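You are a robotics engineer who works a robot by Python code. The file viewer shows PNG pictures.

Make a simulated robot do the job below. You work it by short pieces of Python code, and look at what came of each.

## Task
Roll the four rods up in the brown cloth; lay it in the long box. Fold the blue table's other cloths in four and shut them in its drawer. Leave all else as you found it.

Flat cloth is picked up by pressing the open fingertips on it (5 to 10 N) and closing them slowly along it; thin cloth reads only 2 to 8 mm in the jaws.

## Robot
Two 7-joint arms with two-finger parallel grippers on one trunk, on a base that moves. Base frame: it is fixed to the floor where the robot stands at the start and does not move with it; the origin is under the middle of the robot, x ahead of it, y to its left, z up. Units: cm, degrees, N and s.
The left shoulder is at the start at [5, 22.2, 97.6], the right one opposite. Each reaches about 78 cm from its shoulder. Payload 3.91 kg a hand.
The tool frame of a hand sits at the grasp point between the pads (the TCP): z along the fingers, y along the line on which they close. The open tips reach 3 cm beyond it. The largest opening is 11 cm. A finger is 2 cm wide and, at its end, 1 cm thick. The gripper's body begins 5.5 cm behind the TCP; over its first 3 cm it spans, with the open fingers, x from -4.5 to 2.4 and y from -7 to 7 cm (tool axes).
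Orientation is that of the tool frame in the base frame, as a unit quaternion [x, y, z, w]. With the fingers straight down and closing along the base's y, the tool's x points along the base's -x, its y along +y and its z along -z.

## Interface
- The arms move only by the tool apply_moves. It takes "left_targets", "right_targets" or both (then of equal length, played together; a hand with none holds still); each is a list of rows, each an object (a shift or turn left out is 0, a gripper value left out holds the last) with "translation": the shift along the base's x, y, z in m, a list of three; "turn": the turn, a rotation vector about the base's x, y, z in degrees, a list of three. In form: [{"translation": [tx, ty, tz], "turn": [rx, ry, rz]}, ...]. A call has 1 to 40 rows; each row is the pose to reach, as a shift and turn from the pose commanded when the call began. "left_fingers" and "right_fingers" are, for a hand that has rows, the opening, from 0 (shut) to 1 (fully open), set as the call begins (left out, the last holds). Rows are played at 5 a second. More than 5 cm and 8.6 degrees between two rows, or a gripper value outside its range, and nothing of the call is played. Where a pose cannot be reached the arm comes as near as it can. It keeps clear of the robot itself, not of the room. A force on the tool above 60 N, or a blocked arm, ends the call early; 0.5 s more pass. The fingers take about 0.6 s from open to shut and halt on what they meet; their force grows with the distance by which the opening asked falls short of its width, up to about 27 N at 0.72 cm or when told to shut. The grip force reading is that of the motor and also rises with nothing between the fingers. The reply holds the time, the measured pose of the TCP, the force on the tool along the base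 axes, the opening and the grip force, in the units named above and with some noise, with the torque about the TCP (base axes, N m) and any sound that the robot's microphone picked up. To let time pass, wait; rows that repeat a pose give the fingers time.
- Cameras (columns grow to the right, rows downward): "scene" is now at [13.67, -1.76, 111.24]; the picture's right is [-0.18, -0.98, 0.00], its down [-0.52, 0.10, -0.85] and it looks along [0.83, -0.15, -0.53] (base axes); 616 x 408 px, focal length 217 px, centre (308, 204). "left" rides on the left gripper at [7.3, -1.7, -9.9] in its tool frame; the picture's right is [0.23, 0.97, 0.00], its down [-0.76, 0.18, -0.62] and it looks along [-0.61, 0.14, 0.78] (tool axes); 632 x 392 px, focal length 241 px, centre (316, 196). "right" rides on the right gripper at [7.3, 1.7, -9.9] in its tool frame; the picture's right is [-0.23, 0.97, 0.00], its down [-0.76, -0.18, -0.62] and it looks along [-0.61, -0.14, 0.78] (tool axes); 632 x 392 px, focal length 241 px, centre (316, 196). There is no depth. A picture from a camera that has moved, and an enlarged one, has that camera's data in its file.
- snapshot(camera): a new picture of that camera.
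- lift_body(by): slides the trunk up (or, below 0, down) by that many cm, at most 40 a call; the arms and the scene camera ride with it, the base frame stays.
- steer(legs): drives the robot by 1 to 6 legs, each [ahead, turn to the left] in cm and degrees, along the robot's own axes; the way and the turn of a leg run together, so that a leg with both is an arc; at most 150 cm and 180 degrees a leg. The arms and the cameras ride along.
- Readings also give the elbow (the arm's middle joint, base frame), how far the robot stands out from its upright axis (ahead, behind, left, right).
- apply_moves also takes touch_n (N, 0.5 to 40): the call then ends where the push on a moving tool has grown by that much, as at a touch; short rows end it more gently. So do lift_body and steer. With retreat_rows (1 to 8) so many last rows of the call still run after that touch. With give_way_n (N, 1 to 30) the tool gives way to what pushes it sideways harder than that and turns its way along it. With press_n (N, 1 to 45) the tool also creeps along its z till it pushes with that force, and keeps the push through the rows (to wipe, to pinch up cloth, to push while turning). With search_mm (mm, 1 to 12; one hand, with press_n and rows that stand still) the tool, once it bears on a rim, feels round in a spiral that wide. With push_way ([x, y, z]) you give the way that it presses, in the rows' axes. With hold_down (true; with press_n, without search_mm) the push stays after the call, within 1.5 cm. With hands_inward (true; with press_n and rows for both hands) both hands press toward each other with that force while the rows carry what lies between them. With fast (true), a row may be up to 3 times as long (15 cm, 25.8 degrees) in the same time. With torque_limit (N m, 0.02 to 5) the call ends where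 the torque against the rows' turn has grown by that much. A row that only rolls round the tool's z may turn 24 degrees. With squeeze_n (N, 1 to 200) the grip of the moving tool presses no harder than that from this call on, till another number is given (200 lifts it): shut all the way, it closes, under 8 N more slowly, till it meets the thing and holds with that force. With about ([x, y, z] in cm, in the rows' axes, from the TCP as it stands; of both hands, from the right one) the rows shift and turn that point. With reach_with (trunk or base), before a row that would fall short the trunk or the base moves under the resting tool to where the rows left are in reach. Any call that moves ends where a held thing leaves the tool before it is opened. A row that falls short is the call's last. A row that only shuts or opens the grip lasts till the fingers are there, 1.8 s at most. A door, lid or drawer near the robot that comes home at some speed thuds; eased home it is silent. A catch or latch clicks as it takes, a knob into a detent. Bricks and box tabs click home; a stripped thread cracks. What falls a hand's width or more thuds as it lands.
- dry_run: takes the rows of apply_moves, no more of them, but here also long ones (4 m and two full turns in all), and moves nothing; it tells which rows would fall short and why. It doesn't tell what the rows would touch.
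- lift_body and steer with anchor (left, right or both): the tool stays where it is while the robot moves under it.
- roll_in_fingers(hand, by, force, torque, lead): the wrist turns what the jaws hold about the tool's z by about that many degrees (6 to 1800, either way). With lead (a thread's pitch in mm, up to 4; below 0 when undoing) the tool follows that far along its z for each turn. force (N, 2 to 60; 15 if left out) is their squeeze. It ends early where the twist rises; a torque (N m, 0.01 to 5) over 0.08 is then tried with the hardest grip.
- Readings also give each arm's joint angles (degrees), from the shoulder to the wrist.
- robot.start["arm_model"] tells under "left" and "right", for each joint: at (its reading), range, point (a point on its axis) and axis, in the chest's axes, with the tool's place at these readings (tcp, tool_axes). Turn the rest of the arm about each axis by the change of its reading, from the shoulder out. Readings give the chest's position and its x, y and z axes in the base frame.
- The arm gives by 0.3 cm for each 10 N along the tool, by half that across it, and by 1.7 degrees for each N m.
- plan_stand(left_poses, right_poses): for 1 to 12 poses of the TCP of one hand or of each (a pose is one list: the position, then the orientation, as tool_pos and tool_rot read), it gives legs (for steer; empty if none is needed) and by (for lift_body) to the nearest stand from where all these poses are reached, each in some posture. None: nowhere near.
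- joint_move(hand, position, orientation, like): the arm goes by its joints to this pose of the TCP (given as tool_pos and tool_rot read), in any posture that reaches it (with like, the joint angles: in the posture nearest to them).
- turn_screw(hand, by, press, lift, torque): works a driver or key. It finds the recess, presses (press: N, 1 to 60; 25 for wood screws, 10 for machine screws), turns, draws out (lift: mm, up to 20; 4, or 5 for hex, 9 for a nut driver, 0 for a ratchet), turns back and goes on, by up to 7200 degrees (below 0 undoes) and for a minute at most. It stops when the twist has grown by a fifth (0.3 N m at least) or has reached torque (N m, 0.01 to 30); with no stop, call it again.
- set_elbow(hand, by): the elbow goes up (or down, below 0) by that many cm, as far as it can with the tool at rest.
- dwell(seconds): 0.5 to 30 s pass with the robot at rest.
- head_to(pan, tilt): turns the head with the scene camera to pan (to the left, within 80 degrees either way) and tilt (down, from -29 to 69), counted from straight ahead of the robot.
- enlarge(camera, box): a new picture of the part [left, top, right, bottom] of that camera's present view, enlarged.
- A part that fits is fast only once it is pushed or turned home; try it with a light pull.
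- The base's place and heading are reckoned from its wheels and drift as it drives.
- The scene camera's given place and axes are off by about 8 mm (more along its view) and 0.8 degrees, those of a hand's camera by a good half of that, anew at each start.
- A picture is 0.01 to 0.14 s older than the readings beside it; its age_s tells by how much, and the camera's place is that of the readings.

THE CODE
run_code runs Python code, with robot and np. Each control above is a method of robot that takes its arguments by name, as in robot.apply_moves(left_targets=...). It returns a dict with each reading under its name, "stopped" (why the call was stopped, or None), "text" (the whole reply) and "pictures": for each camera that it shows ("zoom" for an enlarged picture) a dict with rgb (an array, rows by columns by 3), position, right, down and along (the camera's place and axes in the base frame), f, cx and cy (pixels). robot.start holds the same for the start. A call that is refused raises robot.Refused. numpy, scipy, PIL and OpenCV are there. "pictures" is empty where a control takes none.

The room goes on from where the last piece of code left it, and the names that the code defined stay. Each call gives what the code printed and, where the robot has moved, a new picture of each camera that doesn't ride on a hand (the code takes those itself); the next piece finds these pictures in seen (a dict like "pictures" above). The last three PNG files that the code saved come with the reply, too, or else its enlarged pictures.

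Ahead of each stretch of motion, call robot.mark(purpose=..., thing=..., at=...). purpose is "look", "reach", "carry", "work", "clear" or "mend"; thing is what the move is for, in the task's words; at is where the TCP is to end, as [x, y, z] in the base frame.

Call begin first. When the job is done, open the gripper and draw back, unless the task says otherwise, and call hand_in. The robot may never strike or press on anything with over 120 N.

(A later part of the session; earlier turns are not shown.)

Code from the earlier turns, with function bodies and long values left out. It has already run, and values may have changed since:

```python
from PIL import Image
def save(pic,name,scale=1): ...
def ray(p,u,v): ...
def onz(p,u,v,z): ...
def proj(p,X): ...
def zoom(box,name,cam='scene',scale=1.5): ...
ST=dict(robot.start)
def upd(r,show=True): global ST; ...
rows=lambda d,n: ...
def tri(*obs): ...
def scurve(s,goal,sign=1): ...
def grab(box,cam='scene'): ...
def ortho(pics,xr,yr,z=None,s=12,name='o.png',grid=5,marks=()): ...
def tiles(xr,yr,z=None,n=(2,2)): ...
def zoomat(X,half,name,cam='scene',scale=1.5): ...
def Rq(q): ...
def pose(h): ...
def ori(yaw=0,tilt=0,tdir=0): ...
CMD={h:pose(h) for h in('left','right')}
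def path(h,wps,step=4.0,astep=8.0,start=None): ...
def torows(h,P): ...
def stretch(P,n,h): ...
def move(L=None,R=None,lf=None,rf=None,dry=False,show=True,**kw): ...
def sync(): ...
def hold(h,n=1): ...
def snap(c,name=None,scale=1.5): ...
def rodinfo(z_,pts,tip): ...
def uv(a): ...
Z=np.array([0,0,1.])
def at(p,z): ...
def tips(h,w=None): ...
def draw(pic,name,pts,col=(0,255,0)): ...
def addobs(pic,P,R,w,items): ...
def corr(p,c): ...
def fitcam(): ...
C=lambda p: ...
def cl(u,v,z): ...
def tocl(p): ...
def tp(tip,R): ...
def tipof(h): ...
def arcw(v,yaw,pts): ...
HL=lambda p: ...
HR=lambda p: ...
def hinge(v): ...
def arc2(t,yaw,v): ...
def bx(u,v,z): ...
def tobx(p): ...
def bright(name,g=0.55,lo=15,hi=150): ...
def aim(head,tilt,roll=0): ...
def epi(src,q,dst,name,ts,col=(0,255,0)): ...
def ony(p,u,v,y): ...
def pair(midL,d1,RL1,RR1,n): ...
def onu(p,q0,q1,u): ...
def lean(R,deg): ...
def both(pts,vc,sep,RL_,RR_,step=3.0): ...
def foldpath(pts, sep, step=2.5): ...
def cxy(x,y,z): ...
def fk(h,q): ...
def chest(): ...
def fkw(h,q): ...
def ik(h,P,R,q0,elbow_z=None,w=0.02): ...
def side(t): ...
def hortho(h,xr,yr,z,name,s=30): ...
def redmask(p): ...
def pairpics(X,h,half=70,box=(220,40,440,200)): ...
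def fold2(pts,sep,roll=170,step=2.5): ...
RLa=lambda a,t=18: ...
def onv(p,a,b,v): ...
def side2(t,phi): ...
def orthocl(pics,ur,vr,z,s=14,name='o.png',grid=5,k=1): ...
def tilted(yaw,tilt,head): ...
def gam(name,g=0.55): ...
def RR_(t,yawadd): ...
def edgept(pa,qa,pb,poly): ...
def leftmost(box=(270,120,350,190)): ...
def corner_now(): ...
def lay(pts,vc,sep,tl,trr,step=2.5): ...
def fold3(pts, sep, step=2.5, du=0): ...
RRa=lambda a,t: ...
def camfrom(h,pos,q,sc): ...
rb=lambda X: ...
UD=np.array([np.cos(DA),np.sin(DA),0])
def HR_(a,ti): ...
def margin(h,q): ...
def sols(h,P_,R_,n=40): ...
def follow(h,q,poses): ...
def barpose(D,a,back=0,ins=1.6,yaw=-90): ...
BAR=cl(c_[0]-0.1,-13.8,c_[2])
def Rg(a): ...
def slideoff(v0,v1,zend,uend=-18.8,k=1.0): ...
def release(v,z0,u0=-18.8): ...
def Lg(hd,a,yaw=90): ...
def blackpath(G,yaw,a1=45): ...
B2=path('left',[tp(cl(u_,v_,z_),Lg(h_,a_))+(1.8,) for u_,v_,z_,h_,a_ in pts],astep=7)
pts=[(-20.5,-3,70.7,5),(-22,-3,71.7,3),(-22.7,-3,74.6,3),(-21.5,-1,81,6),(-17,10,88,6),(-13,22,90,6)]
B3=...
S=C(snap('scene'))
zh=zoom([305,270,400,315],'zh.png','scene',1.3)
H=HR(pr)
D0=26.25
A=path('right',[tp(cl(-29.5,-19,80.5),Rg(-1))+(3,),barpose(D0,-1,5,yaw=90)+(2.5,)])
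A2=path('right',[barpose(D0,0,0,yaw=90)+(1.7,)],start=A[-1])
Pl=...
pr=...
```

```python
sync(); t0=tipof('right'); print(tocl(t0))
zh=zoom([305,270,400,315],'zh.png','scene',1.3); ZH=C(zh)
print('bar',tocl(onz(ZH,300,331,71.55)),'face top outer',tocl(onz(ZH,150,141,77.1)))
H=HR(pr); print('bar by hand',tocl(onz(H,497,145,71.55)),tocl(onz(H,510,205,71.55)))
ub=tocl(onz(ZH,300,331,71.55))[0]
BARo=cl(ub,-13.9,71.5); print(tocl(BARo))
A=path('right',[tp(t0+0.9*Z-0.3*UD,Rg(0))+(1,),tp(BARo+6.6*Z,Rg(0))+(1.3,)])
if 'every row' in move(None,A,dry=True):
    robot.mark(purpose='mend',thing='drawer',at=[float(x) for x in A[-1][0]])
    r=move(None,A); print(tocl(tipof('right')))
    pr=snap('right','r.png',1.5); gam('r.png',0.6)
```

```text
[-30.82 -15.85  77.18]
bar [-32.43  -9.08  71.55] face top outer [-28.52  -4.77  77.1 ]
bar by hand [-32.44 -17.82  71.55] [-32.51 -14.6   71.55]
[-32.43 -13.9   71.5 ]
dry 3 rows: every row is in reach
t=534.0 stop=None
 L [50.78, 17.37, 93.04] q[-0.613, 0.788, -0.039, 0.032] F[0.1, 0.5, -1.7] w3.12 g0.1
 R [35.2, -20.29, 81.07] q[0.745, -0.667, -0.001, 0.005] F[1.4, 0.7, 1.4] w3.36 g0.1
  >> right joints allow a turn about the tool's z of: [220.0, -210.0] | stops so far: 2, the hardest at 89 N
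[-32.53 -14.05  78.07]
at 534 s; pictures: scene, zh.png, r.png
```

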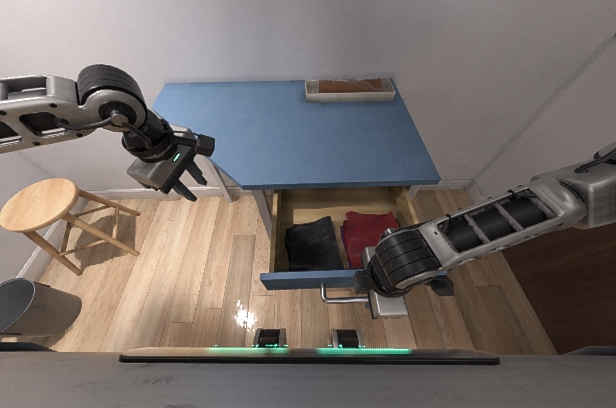

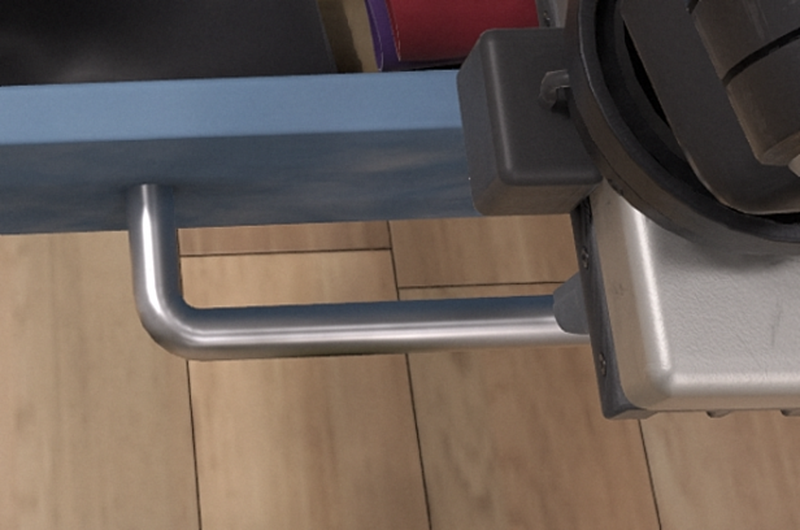

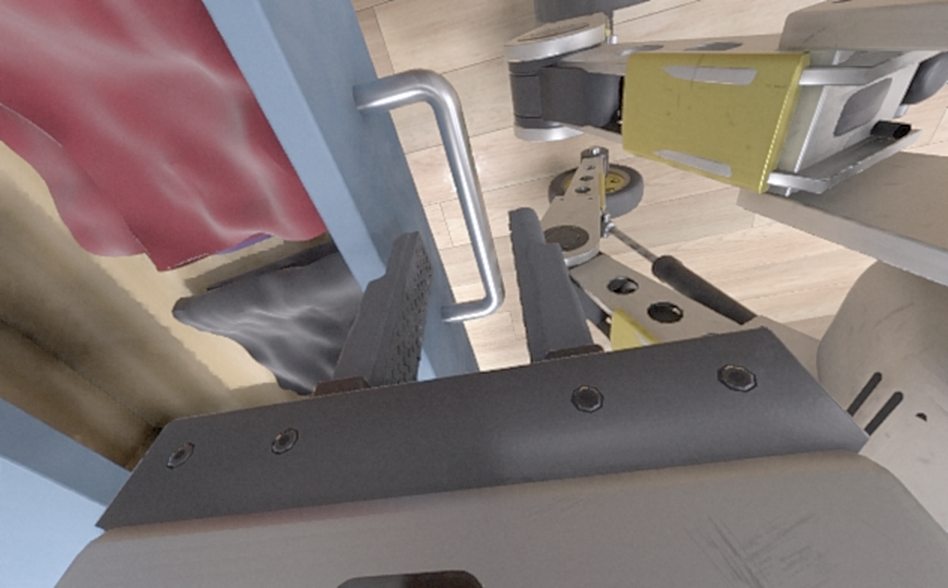

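```python
sync(); D0=26.55
A2=path('right',[barpose(D0,0,0,yaw=90)+(1.3,)])
robot.mark(purpose='reach',thing='drawer',at=[float(x) for x in A2[-1][0]])
r=move(None,A2,touch_n=10)
if not r['stopped']:
    r=move(None,hold('right',1),rf=0.0)
    Pl=path('right',[barpose(24.5,4,yaw=90)+(1.0,),barpose(21,12,yaw=90)+(1.6,),barpose(12,36,yaw=90)+(1.9,),barpose(5,54,yaw=90)+(1.7,),barpose(1.5,58,yaw=90)+(1.1,)])
    if 1.1<ST['right_width']<1.6 and 'every row' in move(None,Pl,dry=True):
        robot.mark(purpose='work',thing='drawer',at=[float(x) for x in barpose(0,58,yaw=90)[0]])
        r=move(None,Pl[:4],show=False); print(r['stopped'],ST['right_force'])
        z2=zoom([255,170,435,290],'z2.png','scene',1.6); gam('z2.png',0.6)
        if not r['stopped']:
            r=move(None,Pl[4:])
            pr=snap('right','r.png',1.3); gam('r.png',0.6)
```

```text
t=537.7 stop=None
 L [50.77, 17.37, 93.03] q[-0.613, 0.788, -0.039, 0.032] F[0.0, 0.0, -1.4] w3.12 g0.0
 R [35.22, -20.49, 72.91] q[0.749, -0.663, -0.001, -0.001] F[1.6, 0.8, 0.7] w3.36 g0.0
  >> right joints allow a turn about the tool's z of: [230.0, -200.0] | stops so far: 2, the hardest at 89 N
t=538.2 stop=None
 L [50.79, 17.37, 93.02] q[-0.613, 0.788, -0.039, 0.032] F[-0.1, -0.1, -1.5] w3.12 g0.1
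 R [35.44, -20.47, 72.89] q[0.748, -0.663, -0.001, -0.002] F[2.7, 1.1, 1.8] w1.36 g27.4
  >> right joints allow a turn about the tool's z of: [230.0, -200.0] | stops so far: 2, the hardest at 89 N
dry 18 rows: every row is in reach
None [-13.0, -2.0, 3.4]
t=542.6 stop=None
 L [50.65, 17.42, 93.05] q[-0.613, 0.788, -0.039, 0.032] F[0.7, -0.1, -1.7] w3.12 g0.1
 R [59.08, -17.82, 71.97] q[0.652, -0.579, 0.326, -0.365] F[-13.2, -3.6, 0.3] w1.36 g27.3
  >> right joints allow a turn about the tool's z of: [210.0, -220.0] | stops so far: 2, the hardest at 89 N
at 543 s; pictures: scene, z2.png, r.png
```

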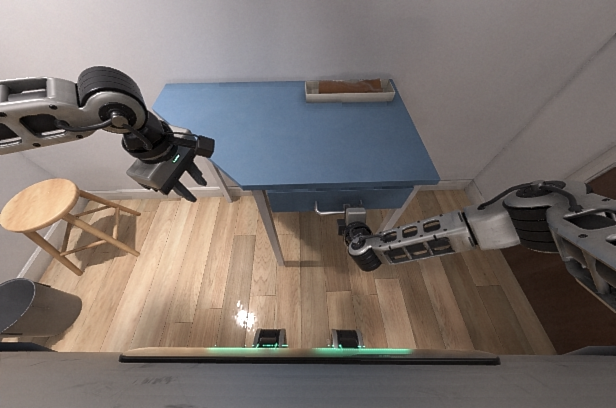

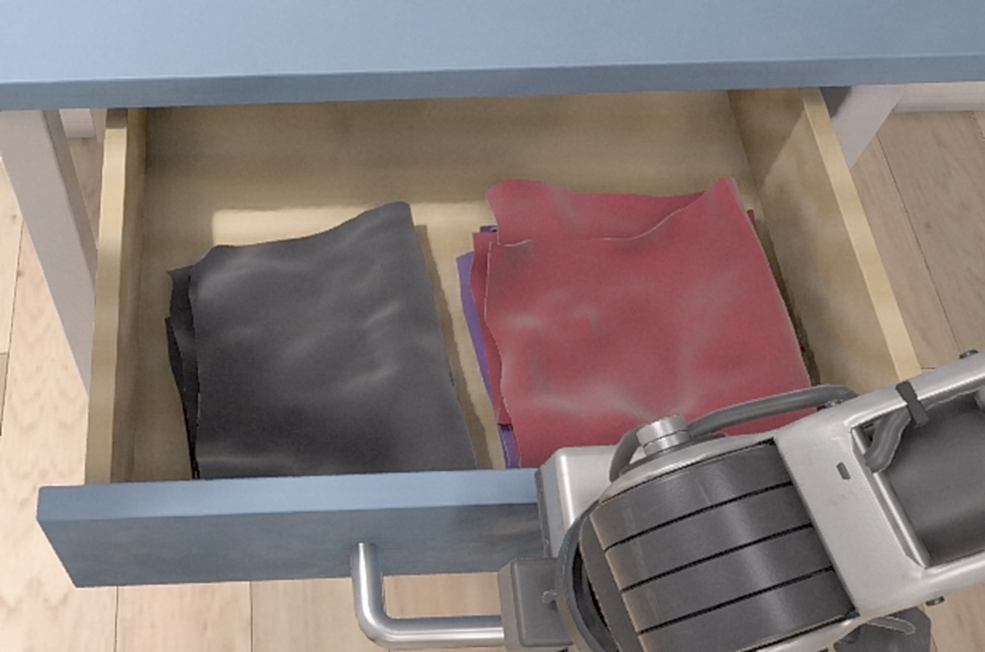

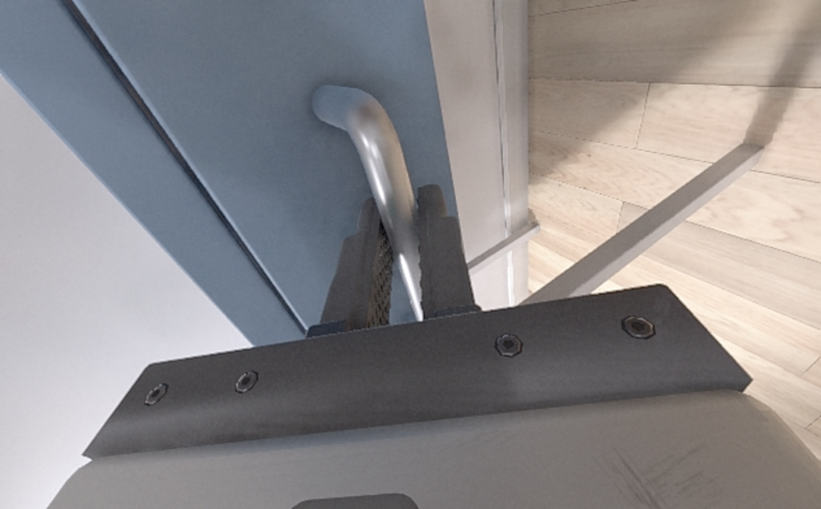

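```python
Pl=path('right',[barpose(-0.9,58,yaw=90)+(0.3,)],start=barpose(1.5,58,yaw=90))
r=move(None,Pl,touch_n=12)
print(tocl(pose('right')[0]),tocl(barpose(0,58,yaw=90)[0]))
pr=snap('right','r.png',1.3); gam('r.png',0.6)
```

```text
t=544.5 stop=None
 L [50.59, 17.41, 93.05] q[-0.613, 0.788, -0.039, 0.032] F[0.6, -0.1, -1.5] w3.12 g0.1
 R [61.05, -17.57, 71.91] q[0.652, -0.58, 0.325, -0.364] F[-21.1, -6.7, 1.5] w1.4 g26.6
  >> right joints allow a turn about the tool's z of: [220.0, -220.0] | heard: thud | stops so far: 2, the hardest at 89 N
[ -6.51 -13.89  71.91] [ -7.06 -13.82  72.24]
at 545 s; pictures: scene, r.png
```

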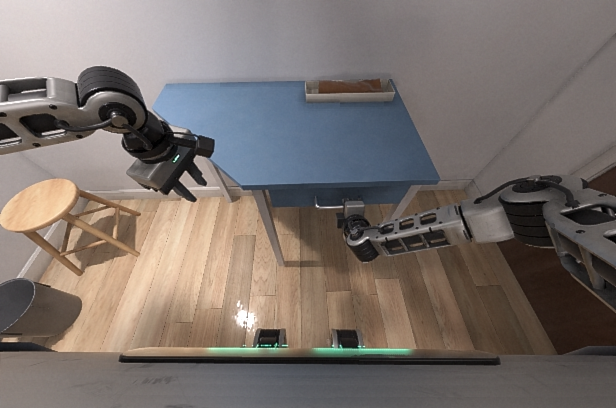

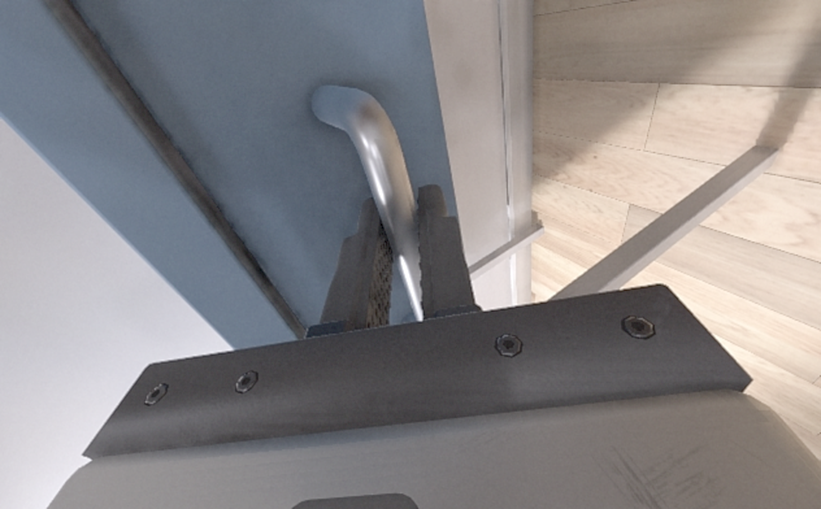

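```python
sync(); t0=tipof('right'); R0=CMD['right'][1]; zt=R0.apply([0,0,1])
A=path('right',[tp(t0-0.25*UD,R0)+(1,)]); A=A+path('right',[tp(t0-4*zt,R0)+(1.6,),tp(cl(-14,-22,80),Rg(45))+(3,),tp(cl(-17,-34,88),Rg(25))+(3.3,)],start=A[-1])
if 'every row' in move(None,A,dry=True):
    robot.mark(purpose='clear',thing='drawer',at=[float(x) for x in A[-1][0]])
    r=move(None,A,rf=0.3)
    z3=zoom([300,178,380,218],'z3.png','scene',1.6); gam('z3.png',0.7); Z3n=C(z3)
    zb=zoom([295,65,405,115],'zb.png','scene',1.8); gam('zb.png',0.75)
    ps=snap('scene','s.png',2)
```

```text
dry 14 rows: every row is in reach
t=547.8 stop=None
 L [50.73, 17.46, 93.01] q[-0.613, 0.788, -0.039, 0.032] F[0.0, -0.5, -1.3] w3.12 g0.1
 R [52.59, -38.52, 91.04] q[0.725, -0.649, 0.151, -0.173] F[1.3, 0.8, 1.7] w3.28 g0.1
  >> right joints allow a turn about the tool's z of: [200.0, -140.0] | stops so far: 2, the hardest at 89 N
at 548 s; pictures: scene, z3.png, zb.png, s.png
```

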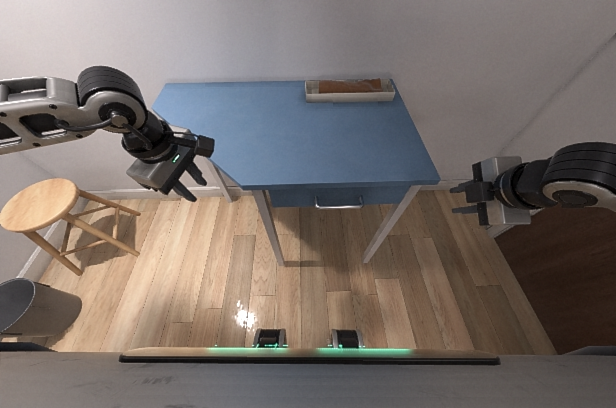

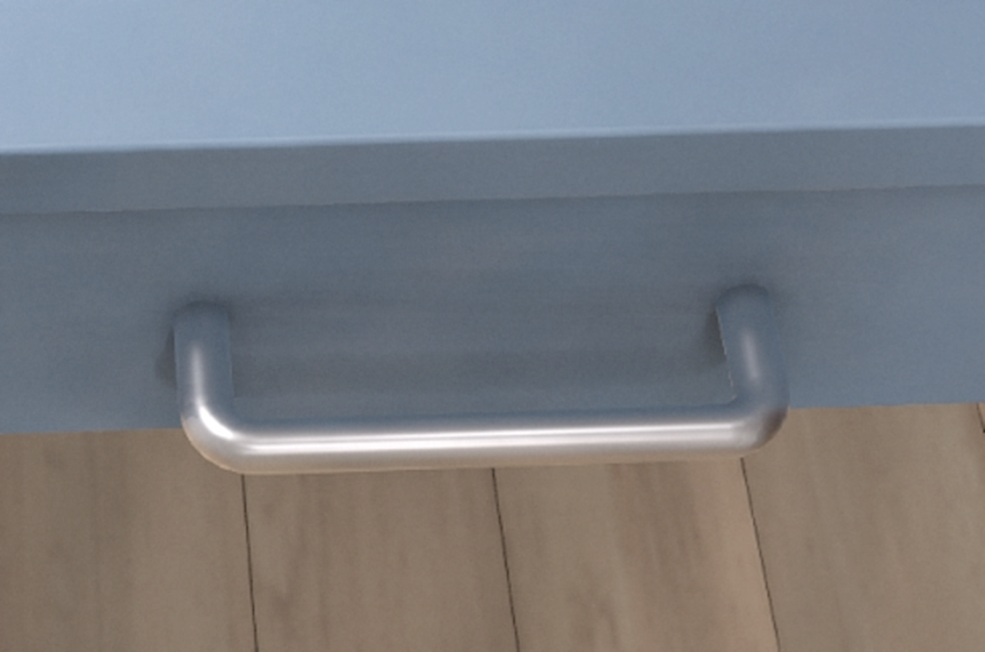

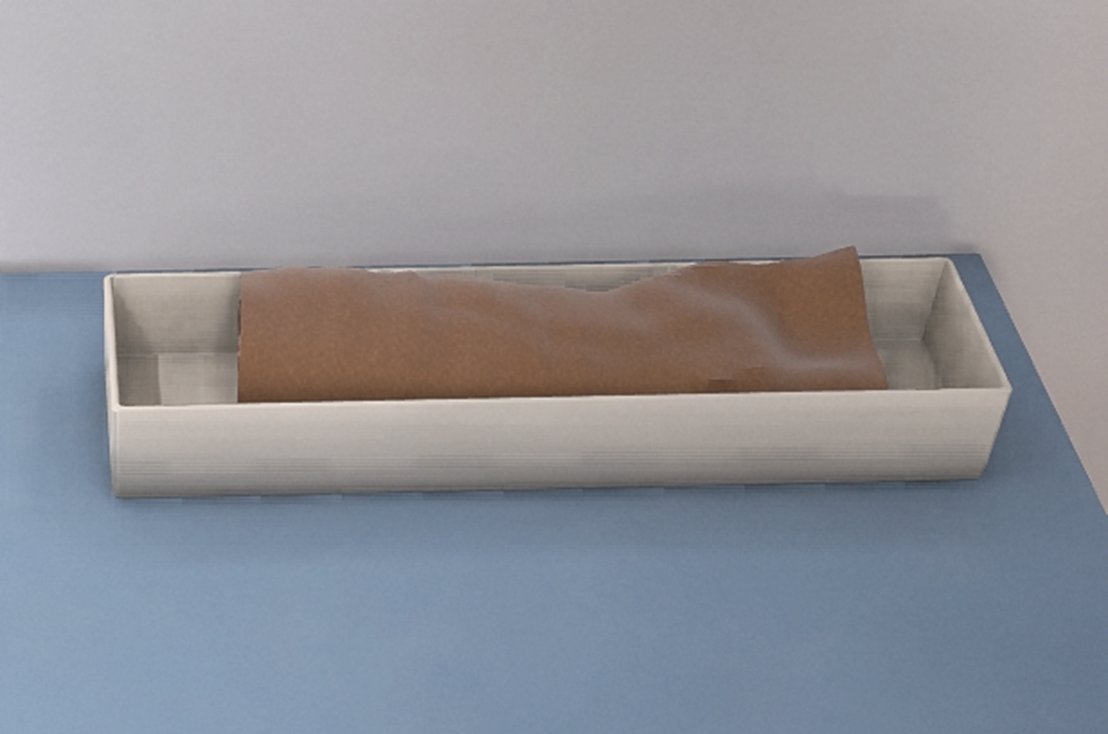

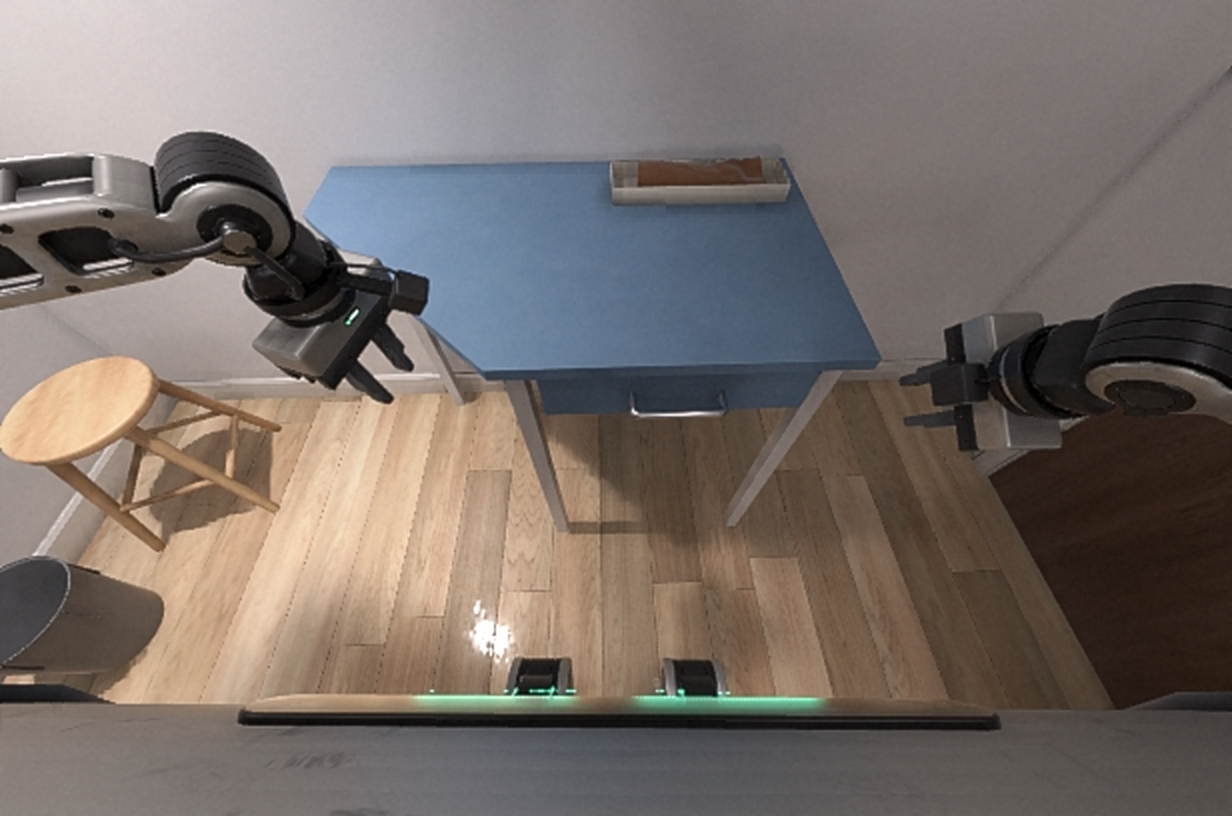

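Request:
hand_in()

```text
Handed in.
```

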